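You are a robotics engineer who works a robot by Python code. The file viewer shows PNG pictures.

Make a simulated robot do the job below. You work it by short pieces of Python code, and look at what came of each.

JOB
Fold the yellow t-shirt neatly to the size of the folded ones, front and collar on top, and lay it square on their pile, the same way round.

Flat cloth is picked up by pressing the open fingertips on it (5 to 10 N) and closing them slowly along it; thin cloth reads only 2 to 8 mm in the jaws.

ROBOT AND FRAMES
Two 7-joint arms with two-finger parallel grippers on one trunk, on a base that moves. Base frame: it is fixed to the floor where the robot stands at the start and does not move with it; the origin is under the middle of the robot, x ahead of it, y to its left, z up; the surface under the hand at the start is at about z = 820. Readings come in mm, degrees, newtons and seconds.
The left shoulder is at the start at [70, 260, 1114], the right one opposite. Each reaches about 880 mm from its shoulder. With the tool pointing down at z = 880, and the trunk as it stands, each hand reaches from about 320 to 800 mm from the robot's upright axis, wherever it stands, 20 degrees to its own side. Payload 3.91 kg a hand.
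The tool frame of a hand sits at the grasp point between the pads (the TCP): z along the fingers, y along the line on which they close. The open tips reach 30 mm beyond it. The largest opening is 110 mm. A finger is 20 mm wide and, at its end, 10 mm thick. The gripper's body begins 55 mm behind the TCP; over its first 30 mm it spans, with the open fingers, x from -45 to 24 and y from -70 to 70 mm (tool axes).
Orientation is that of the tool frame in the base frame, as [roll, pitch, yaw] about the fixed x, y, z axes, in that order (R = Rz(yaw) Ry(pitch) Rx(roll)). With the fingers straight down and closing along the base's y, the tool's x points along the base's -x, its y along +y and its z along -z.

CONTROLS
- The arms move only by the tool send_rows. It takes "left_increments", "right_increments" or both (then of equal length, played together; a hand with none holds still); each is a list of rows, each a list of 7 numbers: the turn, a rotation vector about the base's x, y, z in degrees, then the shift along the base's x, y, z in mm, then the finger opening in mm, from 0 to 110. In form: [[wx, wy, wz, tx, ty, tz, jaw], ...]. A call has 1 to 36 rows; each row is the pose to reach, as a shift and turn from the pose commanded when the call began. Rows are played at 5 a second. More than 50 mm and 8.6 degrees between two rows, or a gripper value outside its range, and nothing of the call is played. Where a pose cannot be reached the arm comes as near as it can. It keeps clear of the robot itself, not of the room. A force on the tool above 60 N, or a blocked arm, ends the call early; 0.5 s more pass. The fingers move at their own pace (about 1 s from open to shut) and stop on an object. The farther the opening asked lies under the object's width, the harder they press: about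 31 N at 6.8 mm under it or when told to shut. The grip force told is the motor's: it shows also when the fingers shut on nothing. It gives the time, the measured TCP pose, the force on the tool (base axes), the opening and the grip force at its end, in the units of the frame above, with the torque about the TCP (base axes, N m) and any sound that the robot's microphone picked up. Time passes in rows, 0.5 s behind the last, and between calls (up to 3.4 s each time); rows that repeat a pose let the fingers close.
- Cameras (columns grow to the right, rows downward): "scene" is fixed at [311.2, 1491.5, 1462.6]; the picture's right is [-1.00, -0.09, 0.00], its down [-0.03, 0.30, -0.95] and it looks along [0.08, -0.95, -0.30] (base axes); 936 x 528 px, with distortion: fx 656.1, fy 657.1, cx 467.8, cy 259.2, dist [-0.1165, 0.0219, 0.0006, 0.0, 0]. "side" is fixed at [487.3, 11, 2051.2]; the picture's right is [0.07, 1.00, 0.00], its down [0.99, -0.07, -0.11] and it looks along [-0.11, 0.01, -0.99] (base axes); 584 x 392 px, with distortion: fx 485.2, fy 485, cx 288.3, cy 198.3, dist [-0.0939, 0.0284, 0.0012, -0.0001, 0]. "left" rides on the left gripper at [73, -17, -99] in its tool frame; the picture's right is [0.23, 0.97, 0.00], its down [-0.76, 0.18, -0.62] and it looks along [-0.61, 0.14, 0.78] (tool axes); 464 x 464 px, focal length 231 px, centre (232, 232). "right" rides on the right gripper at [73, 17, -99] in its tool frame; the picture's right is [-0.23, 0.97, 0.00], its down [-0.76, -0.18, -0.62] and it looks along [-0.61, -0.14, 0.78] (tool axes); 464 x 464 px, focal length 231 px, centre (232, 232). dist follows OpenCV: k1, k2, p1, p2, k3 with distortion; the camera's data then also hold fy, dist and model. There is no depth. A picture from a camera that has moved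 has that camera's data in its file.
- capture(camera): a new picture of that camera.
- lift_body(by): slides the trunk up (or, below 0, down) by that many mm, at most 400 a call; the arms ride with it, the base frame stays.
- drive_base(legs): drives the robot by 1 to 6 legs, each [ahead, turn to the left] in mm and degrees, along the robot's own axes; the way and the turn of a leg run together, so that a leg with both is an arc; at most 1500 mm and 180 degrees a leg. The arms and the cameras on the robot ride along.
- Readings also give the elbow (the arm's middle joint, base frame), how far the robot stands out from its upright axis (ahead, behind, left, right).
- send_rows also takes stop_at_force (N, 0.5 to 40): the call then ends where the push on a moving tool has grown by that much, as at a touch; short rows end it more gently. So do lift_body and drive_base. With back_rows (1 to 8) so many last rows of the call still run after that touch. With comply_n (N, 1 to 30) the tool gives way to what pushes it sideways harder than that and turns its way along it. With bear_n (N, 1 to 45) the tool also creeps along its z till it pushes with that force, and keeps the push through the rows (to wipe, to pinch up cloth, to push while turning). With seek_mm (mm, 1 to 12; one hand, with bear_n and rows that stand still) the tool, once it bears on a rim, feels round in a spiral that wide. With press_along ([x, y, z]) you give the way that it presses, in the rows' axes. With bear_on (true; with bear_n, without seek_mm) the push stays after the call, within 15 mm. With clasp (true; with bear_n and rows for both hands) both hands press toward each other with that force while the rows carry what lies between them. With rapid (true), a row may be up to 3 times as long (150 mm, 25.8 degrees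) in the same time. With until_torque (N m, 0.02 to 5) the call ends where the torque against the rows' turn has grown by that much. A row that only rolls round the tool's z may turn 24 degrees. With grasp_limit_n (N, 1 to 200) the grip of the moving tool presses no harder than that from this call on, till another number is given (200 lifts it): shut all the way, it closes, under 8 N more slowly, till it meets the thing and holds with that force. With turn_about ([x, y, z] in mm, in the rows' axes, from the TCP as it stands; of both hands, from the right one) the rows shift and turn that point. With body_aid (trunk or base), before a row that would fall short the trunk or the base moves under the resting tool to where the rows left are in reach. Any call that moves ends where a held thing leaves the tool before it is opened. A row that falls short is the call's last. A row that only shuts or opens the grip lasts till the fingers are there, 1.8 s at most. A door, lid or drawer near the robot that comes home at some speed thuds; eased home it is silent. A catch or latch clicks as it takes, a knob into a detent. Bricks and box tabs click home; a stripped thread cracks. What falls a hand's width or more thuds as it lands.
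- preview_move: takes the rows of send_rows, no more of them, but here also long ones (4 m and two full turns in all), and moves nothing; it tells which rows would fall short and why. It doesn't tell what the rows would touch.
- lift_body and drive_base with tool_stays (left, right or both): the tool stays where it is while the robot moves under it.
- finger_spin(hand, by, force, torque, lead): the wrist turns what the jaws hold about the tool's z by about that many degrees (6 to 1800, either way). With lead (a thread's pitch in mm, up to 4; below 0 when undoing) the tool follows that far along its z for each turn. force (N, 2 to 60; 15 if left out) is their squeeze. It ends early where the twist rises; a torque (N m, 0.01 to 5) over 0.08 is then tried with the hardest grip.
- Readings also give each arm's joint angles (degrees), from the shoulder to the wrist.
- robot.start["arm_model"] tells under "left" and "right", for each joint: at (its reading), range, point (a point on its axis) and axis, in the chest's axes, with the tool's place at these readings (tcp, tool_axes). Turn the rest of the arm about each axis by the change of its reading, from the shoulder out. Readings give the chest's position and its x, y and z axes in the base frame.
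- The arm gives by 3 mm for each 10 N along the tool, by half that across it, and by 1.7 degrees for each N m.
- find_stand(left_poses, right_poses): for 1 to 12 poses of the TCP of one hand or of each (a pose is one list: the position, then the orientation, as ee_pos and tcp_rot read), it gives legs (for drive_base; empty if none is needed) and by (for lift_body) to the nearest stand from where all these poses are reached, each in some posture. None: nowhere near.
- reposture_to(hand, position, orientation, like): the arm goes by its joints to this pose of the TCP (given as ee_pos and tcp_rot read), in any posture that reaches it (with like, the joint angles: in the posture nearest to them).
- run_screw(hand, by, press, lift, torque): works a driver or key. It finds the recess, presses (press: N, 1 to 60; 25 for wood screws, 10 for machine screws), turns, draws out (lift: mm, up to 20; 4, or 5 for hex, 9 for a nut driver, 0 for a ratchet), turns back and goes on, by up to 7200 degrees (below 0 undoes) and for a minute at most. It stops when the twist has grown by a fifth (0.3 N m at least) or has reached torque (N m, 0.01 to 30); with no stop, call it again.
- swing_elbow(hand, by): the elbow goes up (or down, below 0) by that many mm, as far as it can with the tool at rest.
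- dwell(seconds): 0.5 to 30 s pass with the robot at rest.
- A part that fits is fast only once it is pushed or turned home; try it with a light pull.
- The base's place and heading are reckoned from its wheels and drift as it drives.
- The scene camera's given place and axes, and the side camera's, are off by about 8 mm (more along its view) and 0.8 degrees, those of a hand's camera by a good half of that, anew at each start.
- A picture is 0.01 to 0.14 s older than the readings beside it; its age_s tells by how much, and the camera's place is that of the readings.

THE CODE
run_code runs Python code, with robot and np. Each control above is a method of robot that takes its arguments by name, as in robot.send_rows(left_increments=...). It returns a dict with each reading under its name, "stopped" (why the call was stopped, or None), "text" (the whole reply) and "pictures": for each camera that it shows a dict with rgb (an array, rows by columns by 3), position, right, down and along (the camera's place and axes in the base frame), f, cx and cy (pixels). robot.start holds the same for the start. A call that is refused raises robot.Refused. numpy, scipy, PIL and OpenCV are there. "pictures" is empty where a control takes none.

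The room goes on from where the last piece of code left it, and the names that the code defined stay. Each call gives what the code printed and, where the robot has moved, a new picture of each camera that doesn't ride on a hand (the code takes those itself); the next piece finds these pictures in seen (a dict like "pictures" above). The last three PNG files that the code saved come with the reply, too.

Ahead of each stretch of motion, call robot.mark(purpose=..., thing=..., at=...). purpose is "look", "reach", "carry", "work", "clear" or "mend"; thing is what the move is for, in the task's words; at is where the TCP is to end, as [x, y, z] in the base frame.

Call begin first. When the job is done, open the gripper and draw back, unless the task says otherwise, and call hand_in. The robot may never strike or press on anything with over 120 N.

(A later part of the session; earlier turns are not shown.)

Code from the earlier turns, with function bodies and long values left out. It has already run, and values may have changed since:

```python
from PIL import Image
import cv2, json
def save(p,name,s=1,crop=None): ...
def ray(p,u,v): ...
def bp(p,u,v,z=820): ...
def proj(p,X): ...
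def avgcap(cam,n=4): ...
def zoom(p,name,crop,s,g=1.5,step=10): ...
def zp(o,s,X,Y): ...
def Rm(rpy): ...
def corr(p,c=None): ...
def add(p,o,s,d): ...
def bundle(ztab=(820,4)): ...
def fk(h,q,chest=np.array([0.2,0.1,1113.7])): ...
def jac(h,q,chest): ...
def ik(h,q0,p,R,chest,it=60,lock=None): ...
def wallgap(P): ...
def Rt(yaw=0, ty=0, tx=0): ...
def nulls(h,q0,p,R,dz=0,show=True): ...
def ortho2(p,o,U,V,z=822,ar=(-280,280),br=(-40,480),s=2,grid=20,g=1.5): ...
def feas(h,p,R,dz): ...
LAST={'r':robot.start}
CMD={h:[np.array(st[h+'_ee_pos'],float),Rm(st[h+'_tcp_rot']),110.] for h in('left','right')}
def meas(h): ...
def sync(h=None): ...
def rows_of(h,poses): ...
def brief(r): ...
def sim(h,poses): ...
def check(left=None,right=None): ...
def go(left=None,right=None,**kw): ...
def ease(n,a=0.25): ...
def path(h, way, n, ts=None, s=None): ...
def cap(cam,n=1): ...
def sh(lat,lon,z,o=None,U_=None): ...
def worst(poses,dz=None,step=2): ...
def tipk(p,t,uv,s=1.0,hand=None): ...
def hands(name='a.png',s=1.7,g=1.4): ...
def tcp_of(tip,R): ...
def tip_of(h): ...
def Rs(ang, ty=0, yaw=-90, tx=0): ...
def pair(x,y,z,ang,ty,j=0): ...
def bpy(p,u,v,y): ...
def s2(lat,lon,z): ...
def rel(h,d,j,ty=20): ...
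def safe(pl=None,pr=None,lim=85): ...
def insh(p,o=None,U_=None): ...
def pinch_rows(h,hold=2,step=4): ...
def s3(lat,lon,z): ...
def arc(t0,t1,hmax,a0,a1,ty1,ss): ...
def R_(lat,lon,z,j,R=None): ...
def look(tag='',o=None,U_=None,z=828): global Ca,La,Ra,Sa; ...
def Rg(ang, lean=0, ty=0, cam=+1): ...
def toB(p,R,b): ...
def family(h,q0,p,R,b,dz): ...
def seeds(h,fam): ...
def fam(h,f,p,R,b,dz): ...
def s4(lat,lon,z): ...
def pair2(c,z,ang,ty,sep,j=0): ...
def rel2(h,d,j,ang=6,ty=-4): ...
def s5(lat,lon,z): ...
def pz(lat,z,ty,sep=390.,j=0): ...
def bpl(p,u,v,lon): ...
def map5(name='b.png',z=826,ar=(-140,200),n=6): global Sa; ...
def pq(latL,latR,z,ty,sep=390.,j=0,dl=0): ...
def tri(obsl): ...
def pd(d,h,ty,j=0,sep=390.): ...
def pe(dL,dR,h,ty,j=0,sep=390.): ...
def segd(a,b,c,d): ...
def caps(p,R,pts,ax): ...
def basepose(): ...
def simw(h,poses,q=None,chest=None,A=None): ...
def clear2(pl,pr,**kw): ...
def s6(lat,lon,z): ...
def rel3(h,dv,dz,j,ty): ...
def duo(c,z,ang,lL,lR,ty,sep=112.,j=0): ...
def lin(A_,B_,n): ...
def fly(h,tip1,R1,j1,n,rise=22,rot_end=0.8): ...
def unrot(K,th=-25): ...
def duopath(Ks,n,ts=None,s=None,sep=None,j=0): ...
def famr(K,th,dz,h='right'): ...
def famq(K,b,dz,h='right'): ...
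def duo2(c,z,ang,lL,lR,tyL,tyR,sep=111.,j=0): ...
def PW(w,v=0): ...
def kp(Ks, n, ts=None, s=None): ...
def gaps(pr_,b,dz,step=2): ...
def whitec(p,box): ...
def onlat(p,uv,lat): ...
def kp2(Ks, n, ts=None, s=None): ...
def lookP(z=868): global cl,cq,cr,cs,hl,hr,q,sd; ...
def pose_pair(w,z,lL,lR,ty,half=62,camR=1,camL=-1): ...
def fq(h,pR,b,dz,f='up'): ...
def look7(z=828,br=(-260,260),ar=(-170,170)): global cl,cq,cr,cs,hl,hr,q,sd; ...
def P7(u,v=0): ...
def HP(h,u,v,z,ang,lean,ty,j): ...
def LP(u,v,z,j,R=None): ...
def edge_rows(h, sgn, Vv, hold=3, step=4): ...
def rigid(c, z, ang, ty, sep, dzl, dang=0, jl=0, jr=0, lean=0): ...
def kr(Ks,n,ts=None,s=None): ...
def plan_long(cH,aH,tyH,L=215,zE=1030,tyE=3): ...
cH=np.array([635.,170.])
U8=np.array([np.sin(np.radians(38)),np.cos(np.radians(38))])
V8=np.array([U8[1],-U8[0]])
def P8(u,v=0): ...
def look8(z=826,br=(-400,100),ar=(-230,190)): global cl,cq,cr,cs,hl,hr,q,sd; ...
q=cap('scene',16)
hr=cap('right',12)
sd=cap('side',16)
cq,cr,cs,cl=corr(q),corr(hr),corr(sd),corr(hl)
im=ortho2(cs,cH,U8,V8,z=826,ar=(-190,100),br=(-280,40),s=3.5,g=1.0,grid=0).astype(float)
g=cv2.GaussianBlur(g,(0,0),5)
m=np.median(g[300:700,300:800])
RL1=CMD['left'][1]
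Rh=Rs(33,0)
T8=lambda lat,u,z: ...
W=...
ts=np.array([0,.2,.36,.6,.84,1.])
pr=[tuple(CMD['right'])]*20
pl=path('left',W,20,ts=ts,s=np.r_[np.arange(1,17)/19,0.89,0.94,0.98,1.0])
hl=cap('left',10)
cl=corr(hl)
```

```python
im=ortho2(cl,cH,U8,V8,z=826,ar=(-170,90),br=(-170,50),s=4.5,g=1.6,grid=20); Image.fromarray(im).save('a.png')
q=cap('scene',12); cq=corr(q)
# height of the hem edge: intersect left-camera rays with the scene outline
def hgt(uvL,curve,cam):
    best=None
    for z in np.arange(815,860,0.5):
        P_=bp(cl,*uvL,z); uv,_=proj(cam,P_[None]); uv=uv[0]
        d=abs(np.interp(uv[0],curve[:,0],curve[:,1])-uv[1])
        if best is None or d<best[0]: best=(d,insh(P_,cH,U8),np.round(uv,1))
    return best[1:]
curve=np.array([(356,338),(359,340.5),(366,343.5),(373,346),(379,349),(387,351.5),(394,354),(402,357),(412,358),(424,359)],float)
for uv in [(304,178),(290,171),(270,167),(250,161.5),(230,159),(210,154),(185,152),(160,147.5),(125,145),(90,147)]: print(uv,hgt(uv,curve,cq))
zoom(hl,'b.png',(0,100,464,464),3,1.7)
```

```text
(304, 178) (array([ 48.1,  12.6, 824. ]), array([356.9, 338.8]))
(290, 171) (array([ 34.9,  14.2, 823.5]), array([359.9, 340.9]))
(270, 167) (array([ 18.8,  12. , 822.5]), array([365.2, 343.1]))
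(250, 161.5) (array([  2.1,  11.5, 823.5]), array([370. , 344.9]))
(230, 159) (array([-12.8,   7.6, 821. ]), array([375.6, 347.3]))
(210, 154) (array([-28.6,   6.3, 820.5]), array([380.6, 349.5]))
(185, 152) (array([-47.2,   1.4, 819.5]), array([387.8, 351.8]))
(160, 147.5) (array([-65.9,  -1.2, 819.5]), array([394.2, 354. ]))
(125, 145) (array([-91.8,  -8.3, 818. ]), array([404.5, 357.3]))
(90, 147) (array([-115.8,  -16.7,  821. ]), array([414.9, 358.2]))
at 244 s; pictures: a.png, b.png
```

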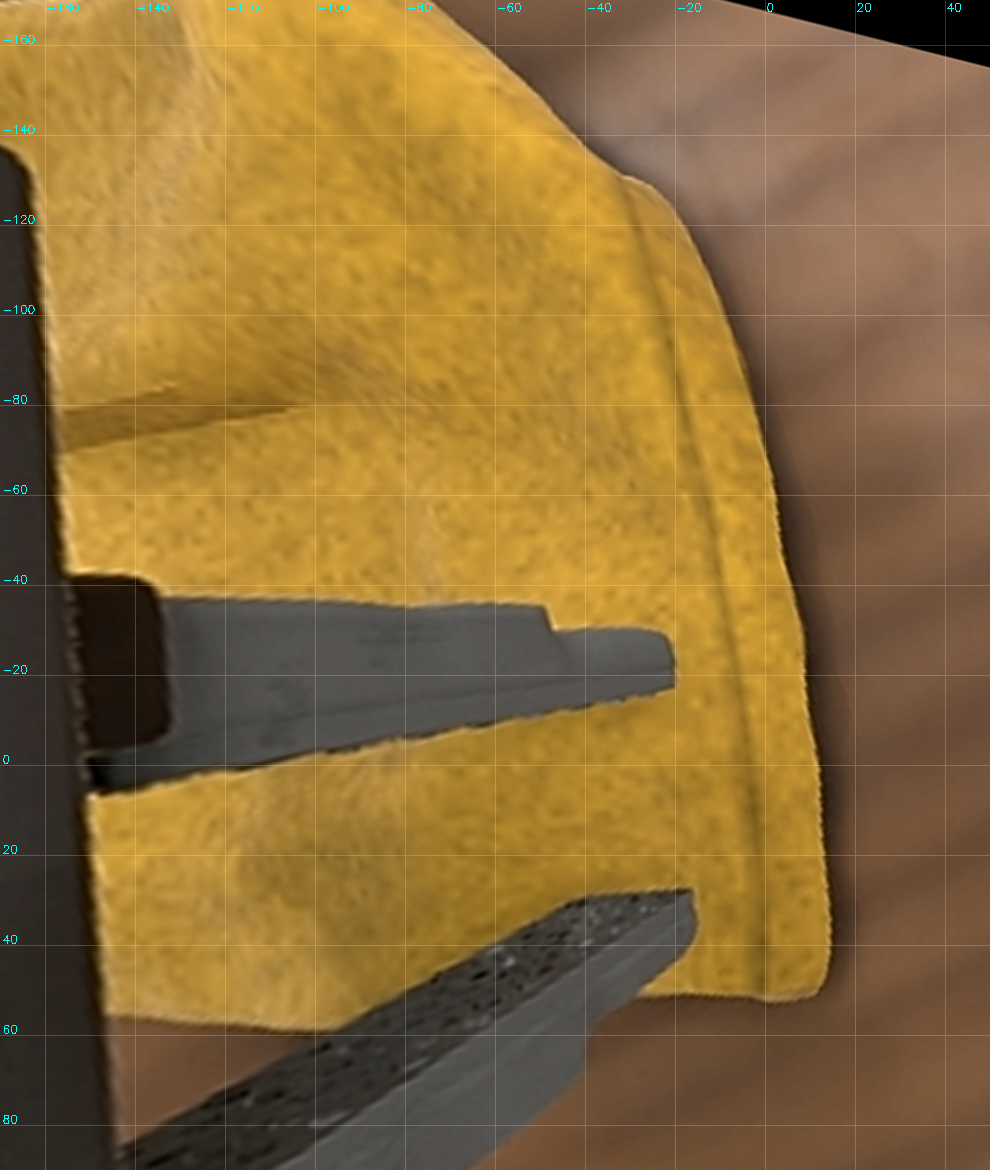

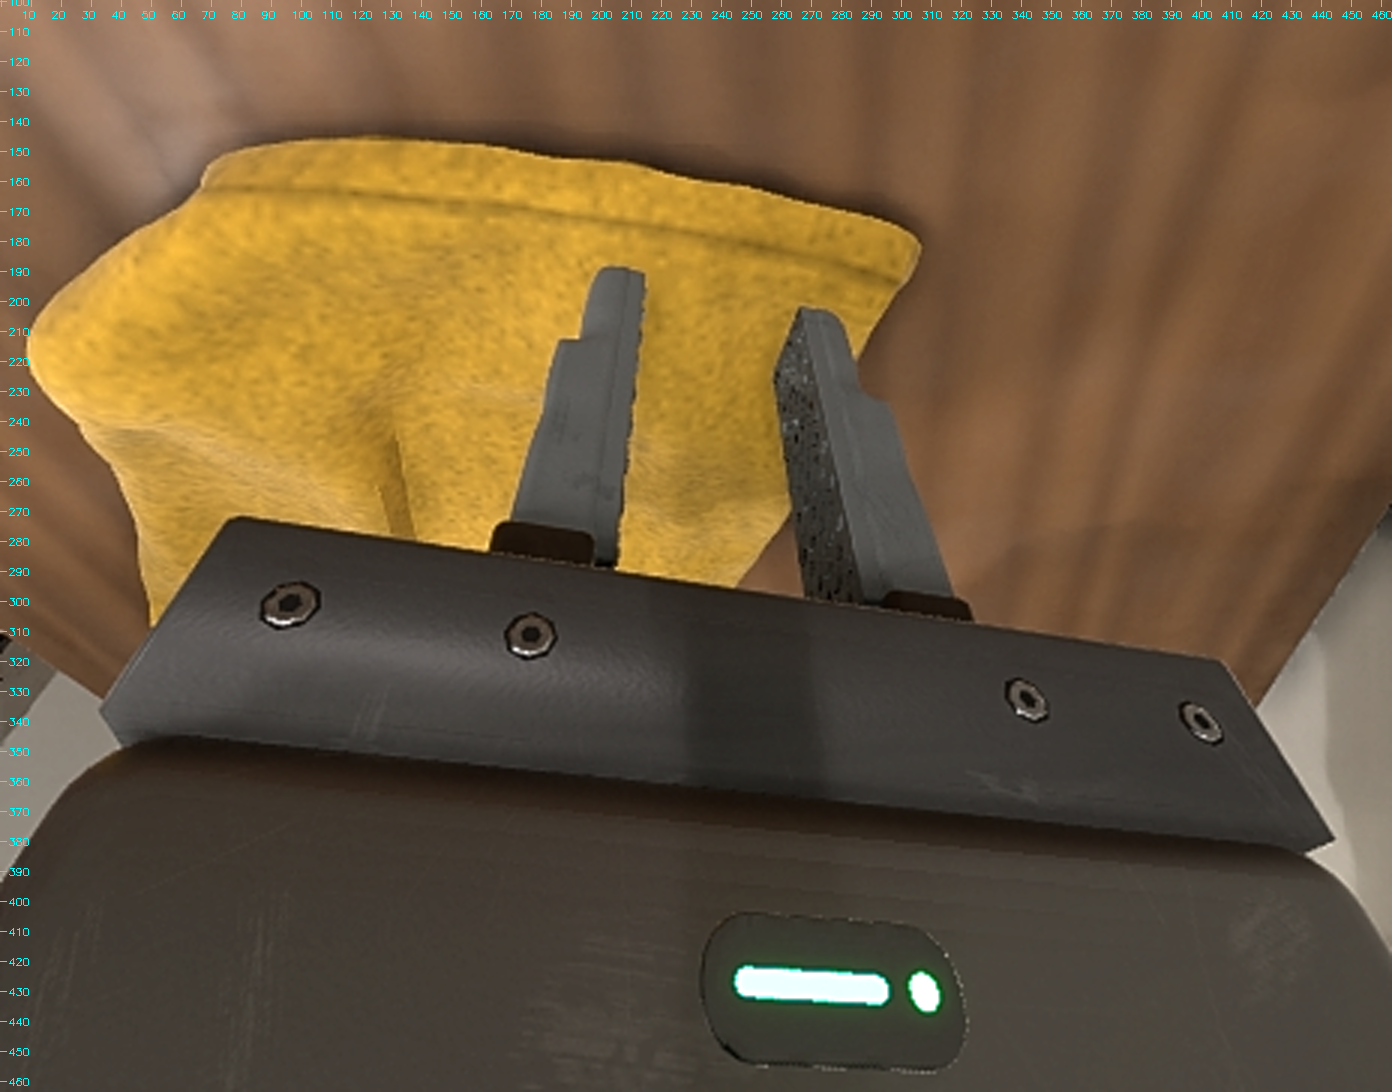

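```python
Rh=Rs(32,0)
pl=path('left',[(tcp_of(T8(-2,-4,825),Rh),Rh,33)],6)
robot.mark(purpose='mend',thing='yellow t-shirt: pinch the far fold line at the hem',at=[float(v) for v in pl[-1][0]-[0,0,3]])
r=go(pl,None); t0={k:r[k] for k in r if 'torque' in k.lower()}
r=go([tuple(CMD['left'])]*4,None,bear_n=8,press_along=[0,0,-1])
print(t0,{k:r[k] for k in r if 'torque' in k.lower()}); print(r['text'][:900])
hl=cap('left',6); zoom(hl,'b.png',(120,110,380,300),5,1.7)
```

```text
t 245.5 stopped: None
  left [631.3, 167.0, 854.6] [-179.8, -0.1, 57.9] F [-0.9, 0.2, 0.7] open 32.5 g 0.1 q [  89.    7. -126.   58.  -58.   18.   24.] elb [448.0, 280.0, 1227.0]
  right [488.3, -80.6, 992.9] [-176.0, 1.2, -39.2] F [-0.3, 0.0, -0.5] open 2.1 g 31.4 q [ 106.   13. -112.  107.  -64.    8.   42.] elb [435.0, -316.0, 1340.0]
  gap 163 chest [0.4, 0.0, 1249.4] out [690.0, 280.0, 360.0, 380.0]
   left joints allow a turn about the tool's z of : [210.0, -170.0]
t 246.5 stopped: None
  left [631.3, 167.3, 852.8] [179.9, -0.1, 57.9] F [-1.9, 0.3, 7.1] open 32.5 g 0.1 q [  89.    7. -126.   58.  -58.   17.   24.] elb [448.0, 281.0, 1225.0]
  right [487.5, -80.8, 993.1] [-176.0, 1.1, -39.2] F [0.0, 0.2, -0.4] open 2.1 g 31.1 q [ 106.   13. -112.  107.  -64.    8.   42.] elb [435.0, -316.0, 1340.0]
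  gap 163 chest [-0.6, -0.2, 1249.5] out [690.0, 280.0, 360.0, 380.0]
   left_mean force : [-1.4, 0.14, 4.92]
   right_mean force : [0.06, 0.08, -0.36]
   left joints allow a turn about the tool's z of : [210.0, -170.0]
{} {}
time: 246.5
left_ee_pos: [631.3, 167.3, 852.8]
left_tcp_rot: [179.9, -0.1, 57.9]
left_contact_force: [-1.9, 0.3, 7.1]
left_mean force: [-1.4, 0.14, 4.92]
left_moment: [-0.12, -0.15, 0.0]
left_opening: 32.5
left_grasp_force: 0.1
left_joint angles: [89.1, 6.7, -126.1, 57.9, -57.7, 17.4, 24.3]
left_elbow: [448.0, 281.0, 1225.0]
right_ee_pos: [487.5, -80.8, 993.1]
right_tcp_rot: [-176.0, 1.1, -39.2]
right_contact_force: [0.0, 0.2, -0.4]
right_mean force: [0.06, 0.08, -0.36]
right_moment: [-0.1, 0.02, -0.06]
right_opening: 2.1
right_grasp_force: 31.1
right_joint angles: [105.7, 13.0, -112.3, 106.6, -64.1, 7.6, 42.4]
right_elbow: [435.0, -316.0, 1340.0]
left joints allow a turn about the tool's z of: [210.0, -170.0]
trunk travel left (down, up): [-760.0, 180.0]
robot x, y, heading: [1.5, 2.7, 0.1]
stands out: [690.0, 280.0, 360.0, 380.0]
chest position: [-0.6, -0.2, 1249.5]
chest axes: [[1.0,
at 247 s; pictures: scene, side, b.png
```

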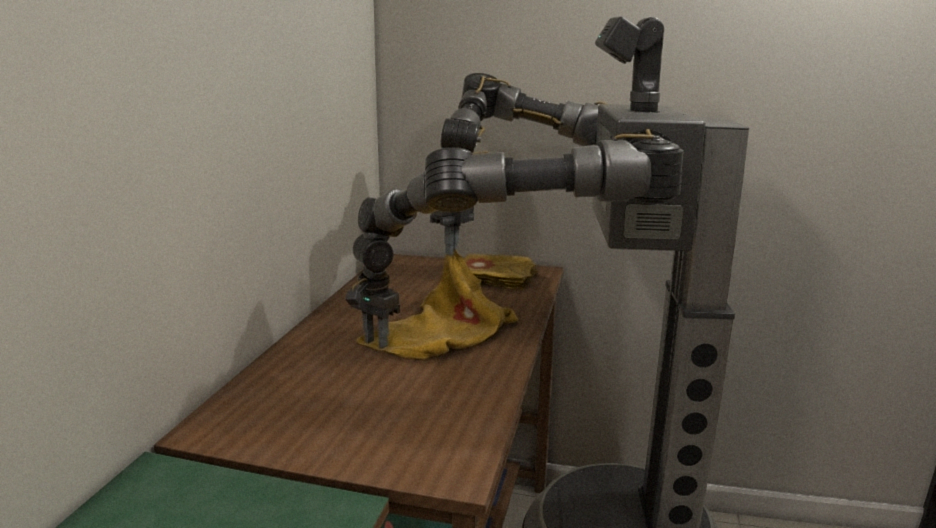

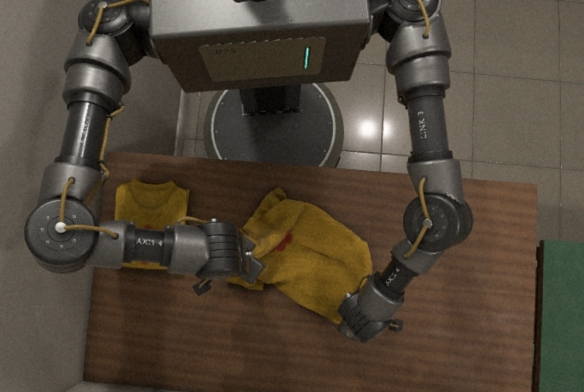

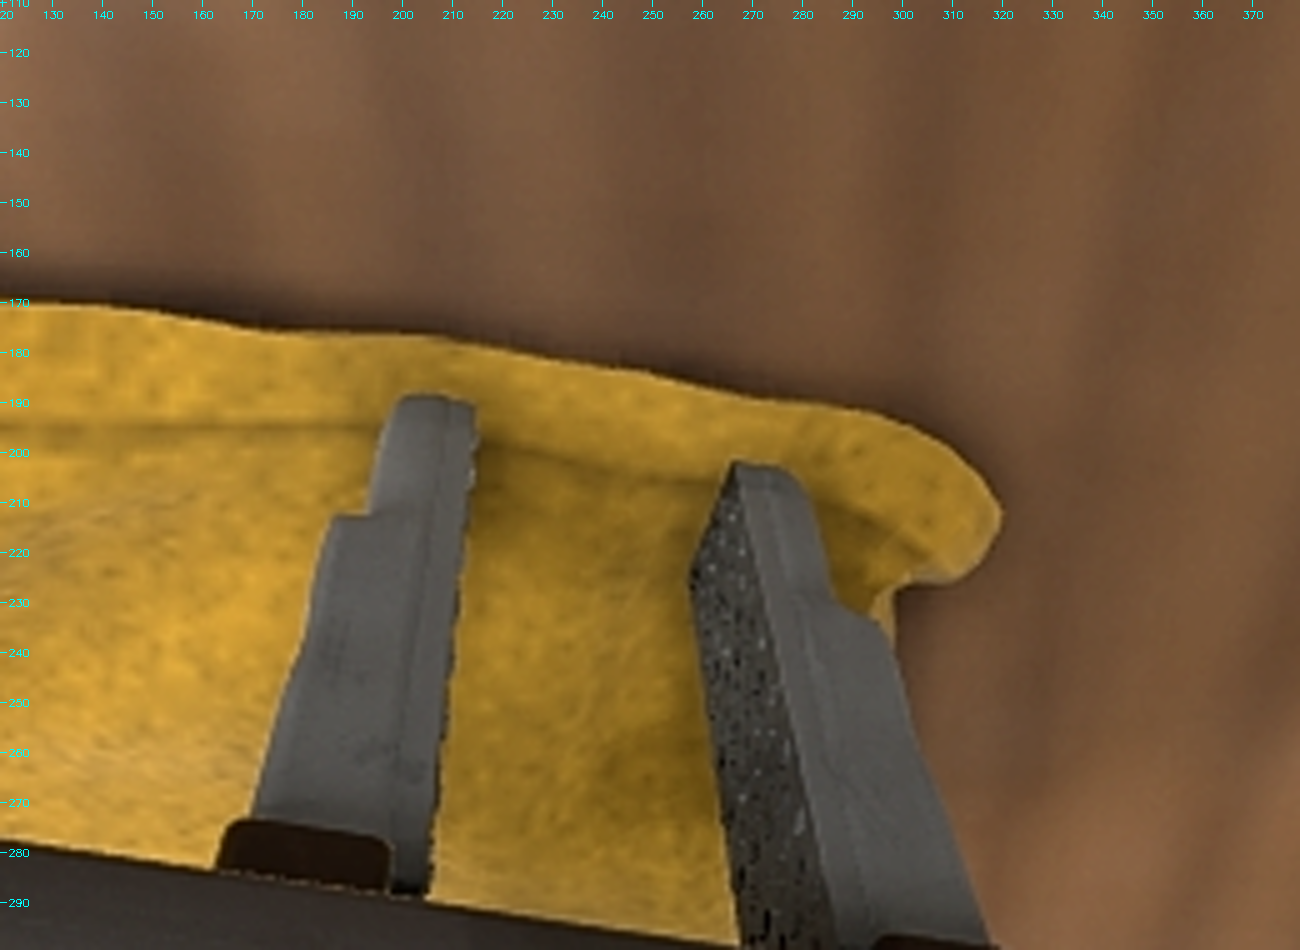

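```python
Rh=Rs(32,1.6); tp=tip_of('left'); 
r=go([(tcp_of(tp,Rh),Rh,33)]*4,None,bear_n=8,press_along=[0,0,-1])
print(r['left_moment'],np.array(r['left_moment'])[:2]@np.array([0.53,0.85]),tip_of('left'))
hl=cap('left',6); zoom(hl,'b.png',(120,110,380,300),5,1.7)
q=cap('scene',12); zoom(q,'c.png',(345,305,455,370),12,1.8)
```

```text
t 247.6 stopped: None
  left [630.8, 167.7, 852.6] [178.7, -0.1, 57.9] F [-2.0, -0.1, 8.9] open 32.5 g 0.1 q [  89.    8. -125.   60.  -57.   16.   25.] elb [447.0, 289.0, 1226.0]
  right [487.6, -80.8, 993.2] [-176.0, 1.1, -39.2] F [-0.2, 0.3, -0.4] open 2.1 g 30.9 q [ 106.   13. -112.  107.  -64.    8.   42.] elb [435.0, -316.0, 1340.0]
  gap 163 chest [-0.6, -0.1, 1249.4] out [690.0, 280.0, 370.0, 380.0]
   left_mean force : [-1.64, 0.19, 8.08]
   right_mean force : [-0.02, 0.16, -0.4]
   left joints allow a turn about the tool's z of : [210.0, -170.0]
[-0.01, 0.01, 0.01] 0.0031999999999999997 [631.40438492 167.38266326 822.6077674 ]
at 248 s; pictures: scene, side, b.png, c.png
```

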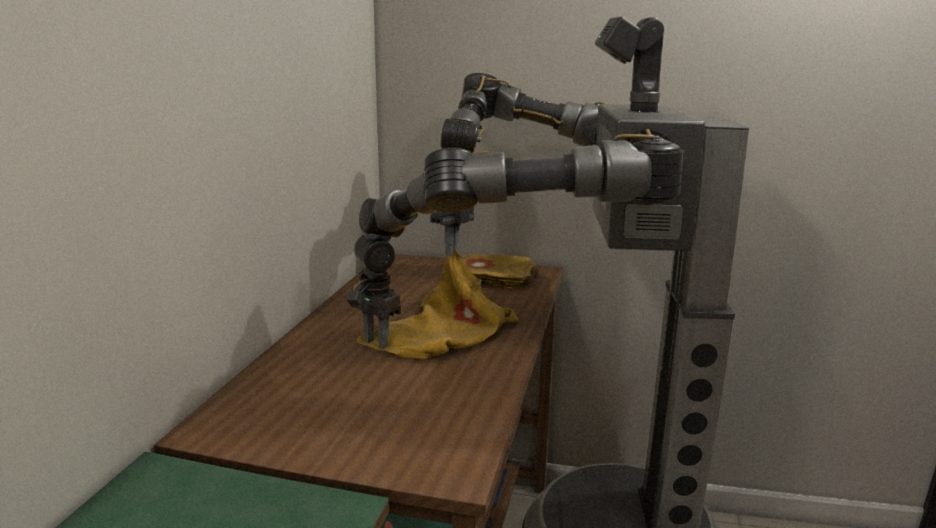

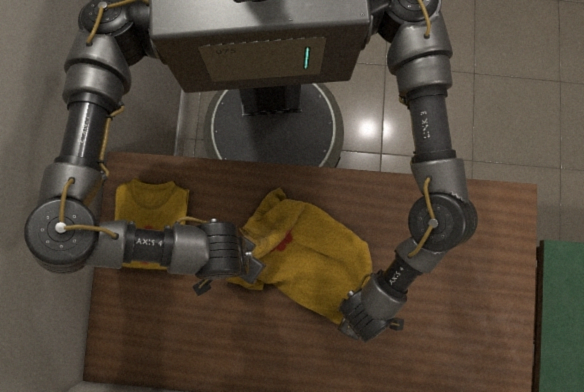

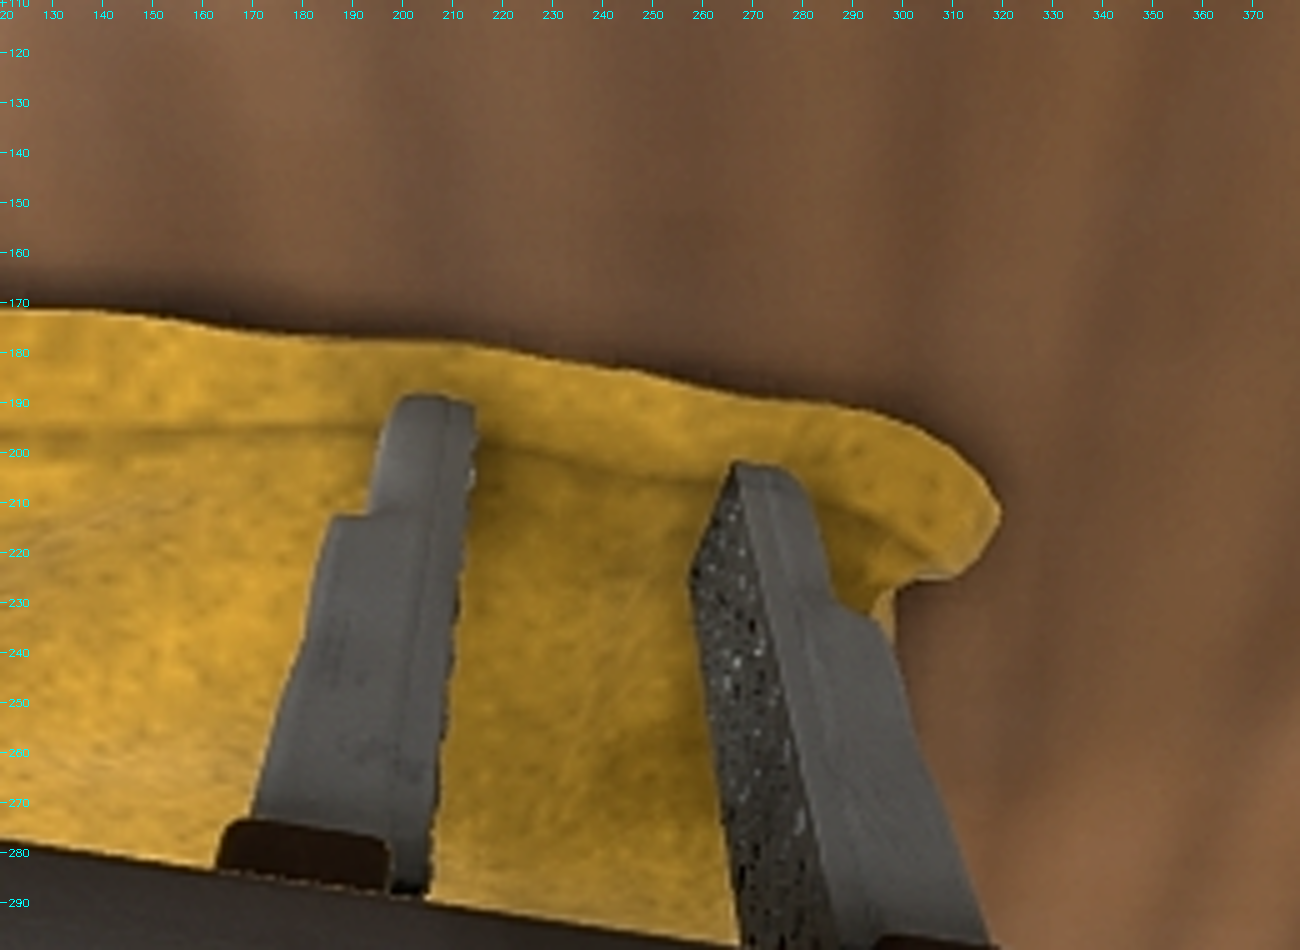

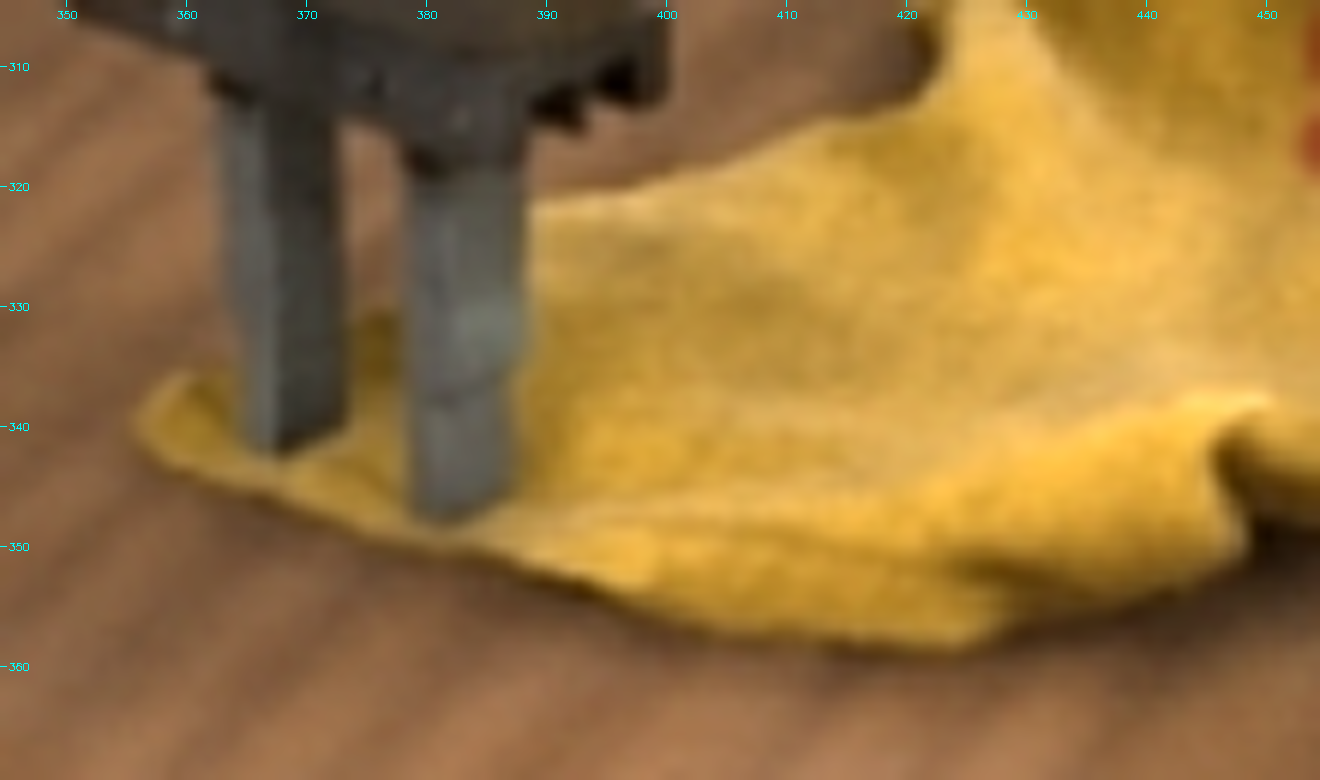

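```python
r=go(pinch_rows('left',1),None,bear_n=8,press_along=[0,0,-1])
hl=cap('left',6); zoom(hl,'b.png',(120,110,380,300),5,1.7)
q=cap('scene',12); zoom(q,'c.png',(345,305,455,370),12,1.8)
```

```text
t 255.2 stopped: None
  left [631.0, 167.5, 852.6] [178.5, -0.3, 58.0] F [-1.7, -0.7, 8.7] open 5.2 g 5.0 q [  89.    8. -125.   60.  -57.   15.   25.] elb [447.0, 289.0, 1226.0]
  right [487.3, -81.2, 993.5] [-175.9, 1.1, -39.2] F [0.0, 0.0, -0.4] open 2.1 g 30.9 q [ 106.   13. -112.  107.  -64.    8.   42.] elb [435.0, -316.0, 1340.0]
  gap 163 chest [-1.0, -0.6, 1249.4] out [690.0, 280.0, 370.0, 380.0]
   left_mean force : [-1.7, 0.36, 8.15]
   right_mean force : [0.05, 0.14, -0.35]
   left joints allow a turn about the tool's z of : [210.0, -170.0]
at 255 s; pictures: scene, side, b.png, c.png
```

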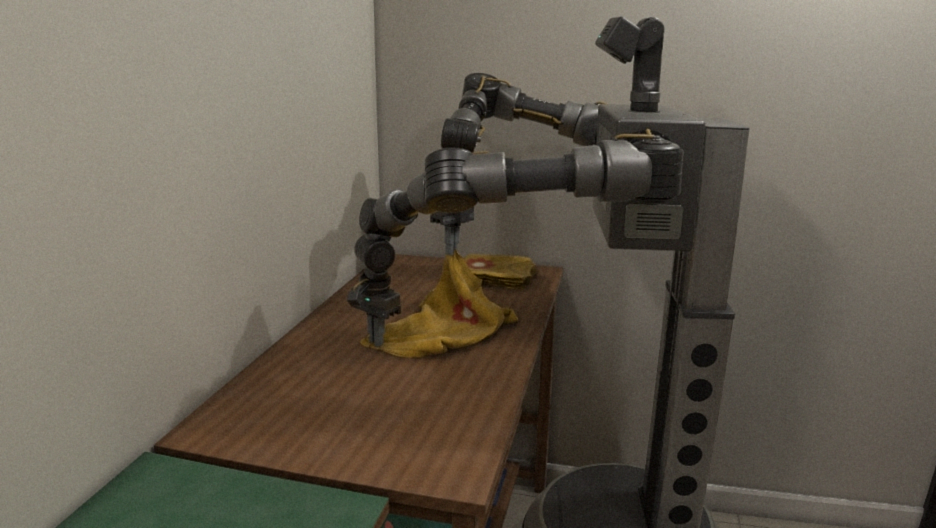

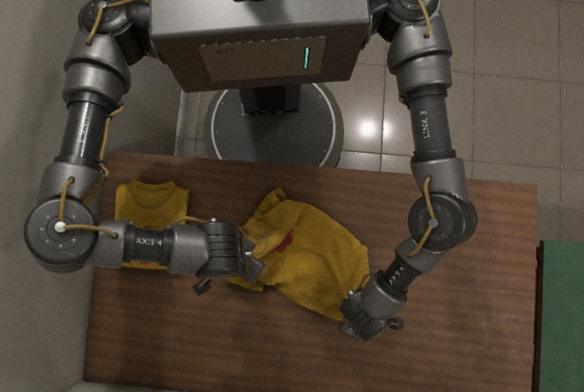

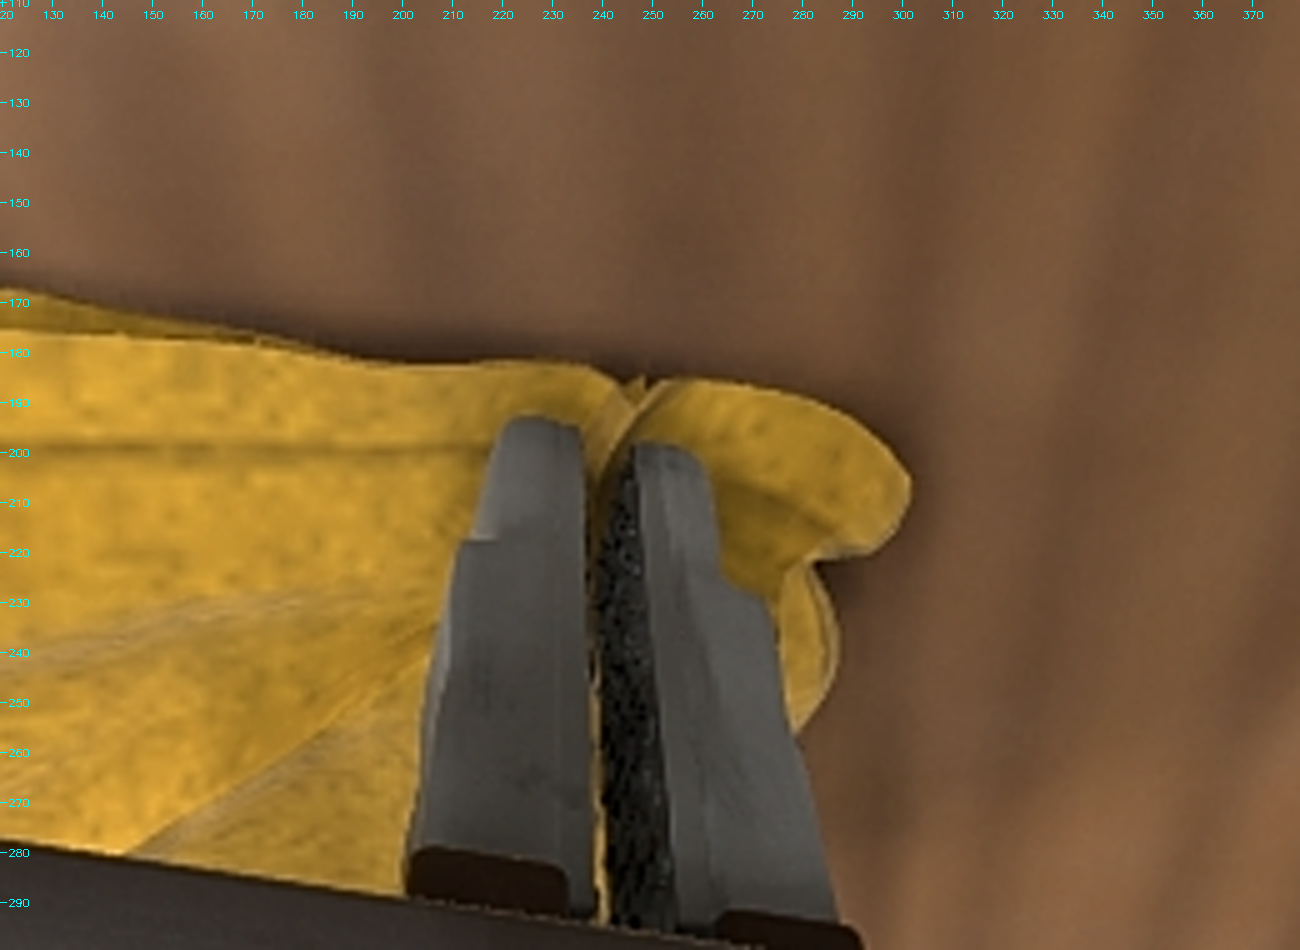

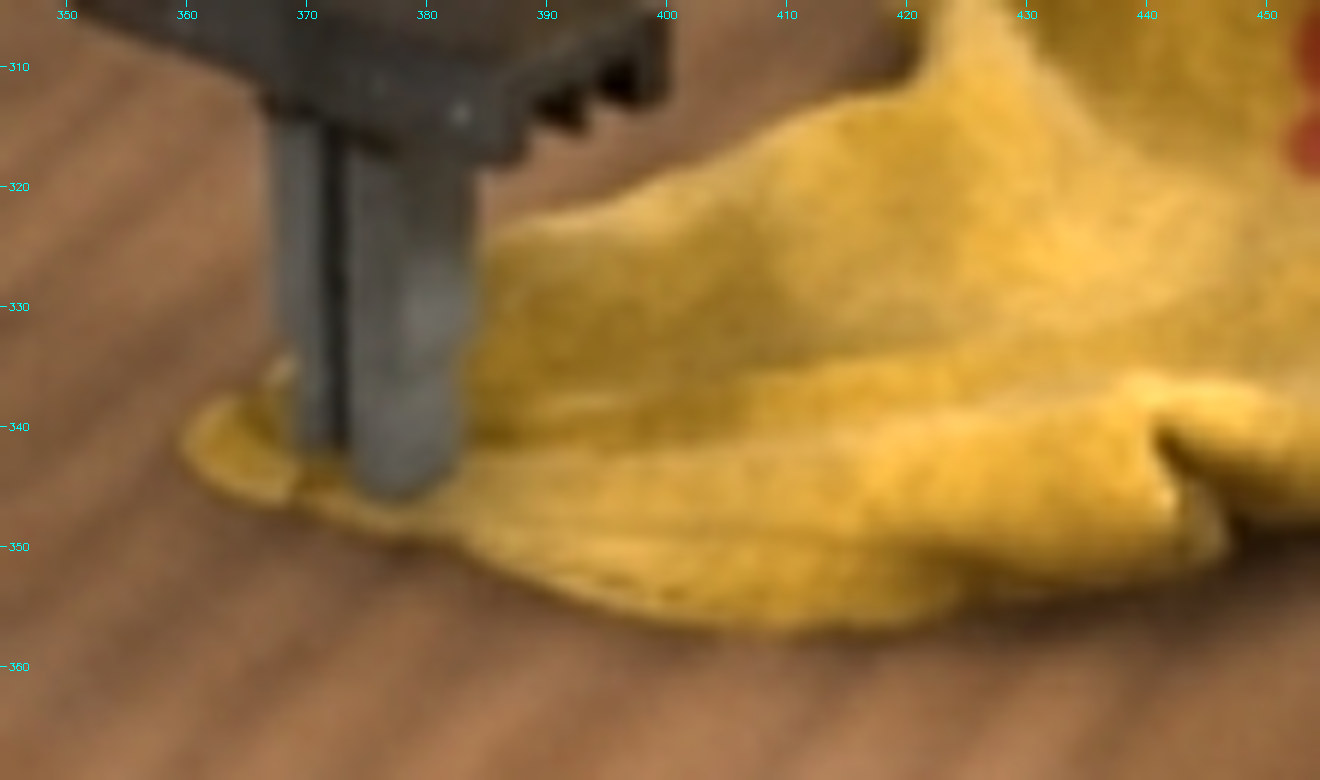

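```python
def frame(c,ang):
    U_=np.array([np.sin(np.radians(ang)),np.cos(np.radians(ang))]); V_=np.array([U_[1],-U_[0]]); return np.array(c,float)-223*U_,U_,V_
def mk(c,ang):
    o,U_,V_=frame(c,ang)
    def g(latL,latR,z,tl,lr,tyR=15,sep=405.,j=0,lonR=12,dz=0):
        dl=np.sqrt(sep**2-(latL-latR)**2); a=ang+np.degrees(np.arctan2(latL-latR,dl))
        RL_=Rs(a,tl); RR_=Rg(a,lr,tyR,1)
        return (tcp_of(np.r_[o+latL*V_+(lonR+dl)*U_,z+dz],RL_),RL_,j),(tcp_of(np.r_[o+latR*V_+lonR*U_,z],RR_),RR_,j)
    return g
dz=LAST['r']['chest position'][2]-1113.7
for c in [(470,50),(490,50),(510,50),(530,50),(490,80),(510,80)]:
  for ang in (20,28):
    g=mk(c,ang); out=[]
    for K in [(85,62,834,-20,-20),(85,62,834,-8,-10),(100,80,1160,0,0),(-110,-110,975,10,10)]:
        a,b=g(*K); oa=fam('left','up',a[0],a[1],(0,0,0),dz); ob=fam('right','up',b[0],b[1],(0,0,0),dz)
        out.append((len(oa),len(ob),round(min(wallgap(pt[3]) for _,pt in ob)) if ob else None))
    print(c,ang,out)
```

```text
(470, 50) 20 [(0, 23, 14), (16, 23, 4), (10, 20, 2), (16, 0, None)]
(470, 50) 28 [(0, 24, -11), (22, 23, -9), (9, 20, -5), (16, 0, None)]
(490, 50) 20 [(0, 22, 26), (22, 23, 13), (9, 19, 10), (16, 0, None)]
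(490, 50) 28 [(0, 24, -2), (0, 23, -2), (81, 20, 1), (16, 0, None)]
(510, 50) 20 [(0, 23, 39), (3, 24, 22), (3, 19, 19), (16, 0, None)]
(510, 50) 28 [(0, 24, 8), (0, 23, 5), (0, 19, 8), (17, 0, None)]
(530, 50) 20 [(0, 23, 53), (0, 24, 33), (0, 19, 29), (17, 0, None)]
(530, 50) 28 [(0, 24, 20), (0, 24, 13), (0, 19, 16), (17, 0, None)]
(490, 80) 20 [(0, 23, 48), (25, 23, 37), (8, 20, 35), (15, 0, None)]
(490, 80) 28 [(0, 24, 22), (6, 24, 24), (4, 21, 28), (17, 0, None)]
(510, 80) 20 [(0, 23, 60), (6, 23, 46), (4, 20, 43), (16, 0, None)]
(510, 80) 28 [(0, 24, 31), (0, 23, 30), (0, 20, 34), (17, 0, None)]
at 255 s; pictures: none, as the robot has not moved
```

```python
dz=LAST['r']['chest position'][2]-1113.7
p_,R_=meas('right'); ob=fam('right','up',p_,R_,(0,0,0),dz); print('now',[round(wallgap(pt[3])) for _,pt in ob][::3])
for c in [(470,130),(500,130),(470,160),(500,160)]:
  for ang in (6,15):
    g=mk(c,ang); out=[]
    for K in [(85,62,834,-20,-20,8),(85,62,834,-12,-12,8),(100,80,1160,0,0,8),(-110,-110,975,0,0,8),(-110,-110,975,-12,-15,8)]:
        a,b=g(*K); oa=fam('left','up',a[0],a[1],(0,0,0),dz); ob=fam('right','up',b[0],b[1],(0,0,0),dz)
        out.append((len(oa),len(ob),round(min(wallgap(pt[3]) for _,pt in ob)) if ob else None))
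    print(c,ang,out)
print([ (j['range']) for j in robot.start['arm_model']['right']['joints']] if 'joints' in robot.start['arm_model']['right'] else robot.start['arm_model']['right'].keys())
```

```text
now [240, 214, 191, 174, 161, 152, 149]
(470, 130) 6 [(10, 19, 177), (14, 21, 152), (9, 19, 137), (13, 21, 164), (12, 22, 128)]
(470, 130) 15 [(0, 21, 129), (13, 21, 120), (8, 19, 115), (12, 23, 216), (11, 24, 151)]
(500, 130) 6 [(0, 19, 209), (14, 21, 173), (8, 18, 155), (13, 21, 150), (11, 22, 126)]
(500, 130) 15 [(0, 21, 150), (9, 21, 134), (6, 19, 128), (13, 22, 194), (10, 23, 143)]
(470, 160) 6 [(9, 20, 205), (14, 21, 179), (8, 20, 164), (12, 23, 196), (10, 23, 159)]
(470, 160) 15 [(0, 21, 156), (14, 22, 147), (7, 20, 142), (11, 22, 245), (10, 24, 183)]
(500, 160) 6 [(0, 20, 237), (13, 21, 201), (7, 19, 182), (12, 21, 182), (10, 22, 156)]
(500, 160) 15 [(0, 22, 176), (8, 22, 161), (5, 20, 155), (12, 23, 224), (9, 24, 174)]
dict_keys(['at', 'range', 'point', 'axis', 'slides', 'tcp', 'tool_axes'])
at 255 s; pictures: none, as the robot has not moved
```

```python
sync()
c9=(480,135); ang9=8.; o9,U9,V9=frame(c9,ang9); g9=mk(c9,ang9)
def HL(t,a,ty=0,j=0): R=Rs(a,ty); return (tcp_of(np.array(t,float),R),R,j)
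def HR(t,a,ln=0,ty=8,j=0): R=Rg(a,ln,ty,1); return (tcp_of(np.array(t,float),R),R,j)
E=g9(98,80,1168,0,0,10,sep=400.)
WL=[HL((631,170,845),32,1),HL((626,232,950),24),HL((613,296,1075),14),E[0]]
WR=[HR((491,-80,966),37,0,4),HR((502,-82,1000),27,0,7),HR((519,-84,1088),15,0,9),E[1]]
ts=np.array([0,.09,.40,.74,1.]); ss=ease(28,.2)
pl=path('left',WL,28,ts=ts,s=ss); pr=path('right',WR,28,ts=ts,s=ss)
print([round(np.linalg.norm(a[0]+30*a[1][:,2]-b[0]-30*b[1][:,2])) for a,b in zip(pl,pr)])
if safe(pl,pr,100):
    robot.mark(purpose='mend',thing='yellow t-shirt: lift by the far fold line so that side falls behind',at=[float(v) for v in pl[-1][0]])
    r=go(pl,pr,grasp_limit_n=31)
    La,Ra=hands(); Ca=cap('scene',6); zoom(Ca,'c.png',(300,110,540,380),4.5,1.7)
```

```text
[317, 315, 314, 311, 310, 310, 314, 318, 325, 331, 338, 344, 350, 357, 365, 372, 379, 385, 389, 392, 394, 396, 398, 399, 400, 400, 400, 400]
left rows 28 max step 18.2 deg 1.2 ik err 0.1 end q [ 127.   23. -126.   70.  -84.   38.   28.] min gap elbow 764
right rows 28 max step 12.9 deg 1.5 ik err 0.1 end q [ 127.   16. -109.   94.  -68.   34.    3.] min gap elbow 130
every row is in reach
worst gap 126
t 261.2 stopped: None
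  left [602.5, 308.4, 1194.3] [-179.9, 0.3, 79.5] F [-0.8, -0.5, -0.6] open 4.7 g 3.5 q [ 129.   22. -133.   73.  -76.   42.   32.] elb [361.0, 380.0, 1462.0]
  right [529.8, -90.1, 1196.7] [-169.9, -0.3, -10.6] F [0.2, 1.0, -0.5] open 2.1 g 31.1 q [ 126.   16. -108.   95.  -68.   34.    3.] elb [375.0, -338.0, 1463.0]
  gap 132 chest [0.2, -0.2, 1250.1] out [660.0, 280.0, 460.0, 410.0]
   left joints allow a turn about the tool's z of : [210.0, -140.0]
   right joints allow a turn about the tool's z of : [170.0, -190.0]
at 262 s; pictures: scene, side, a.png, c.png
```

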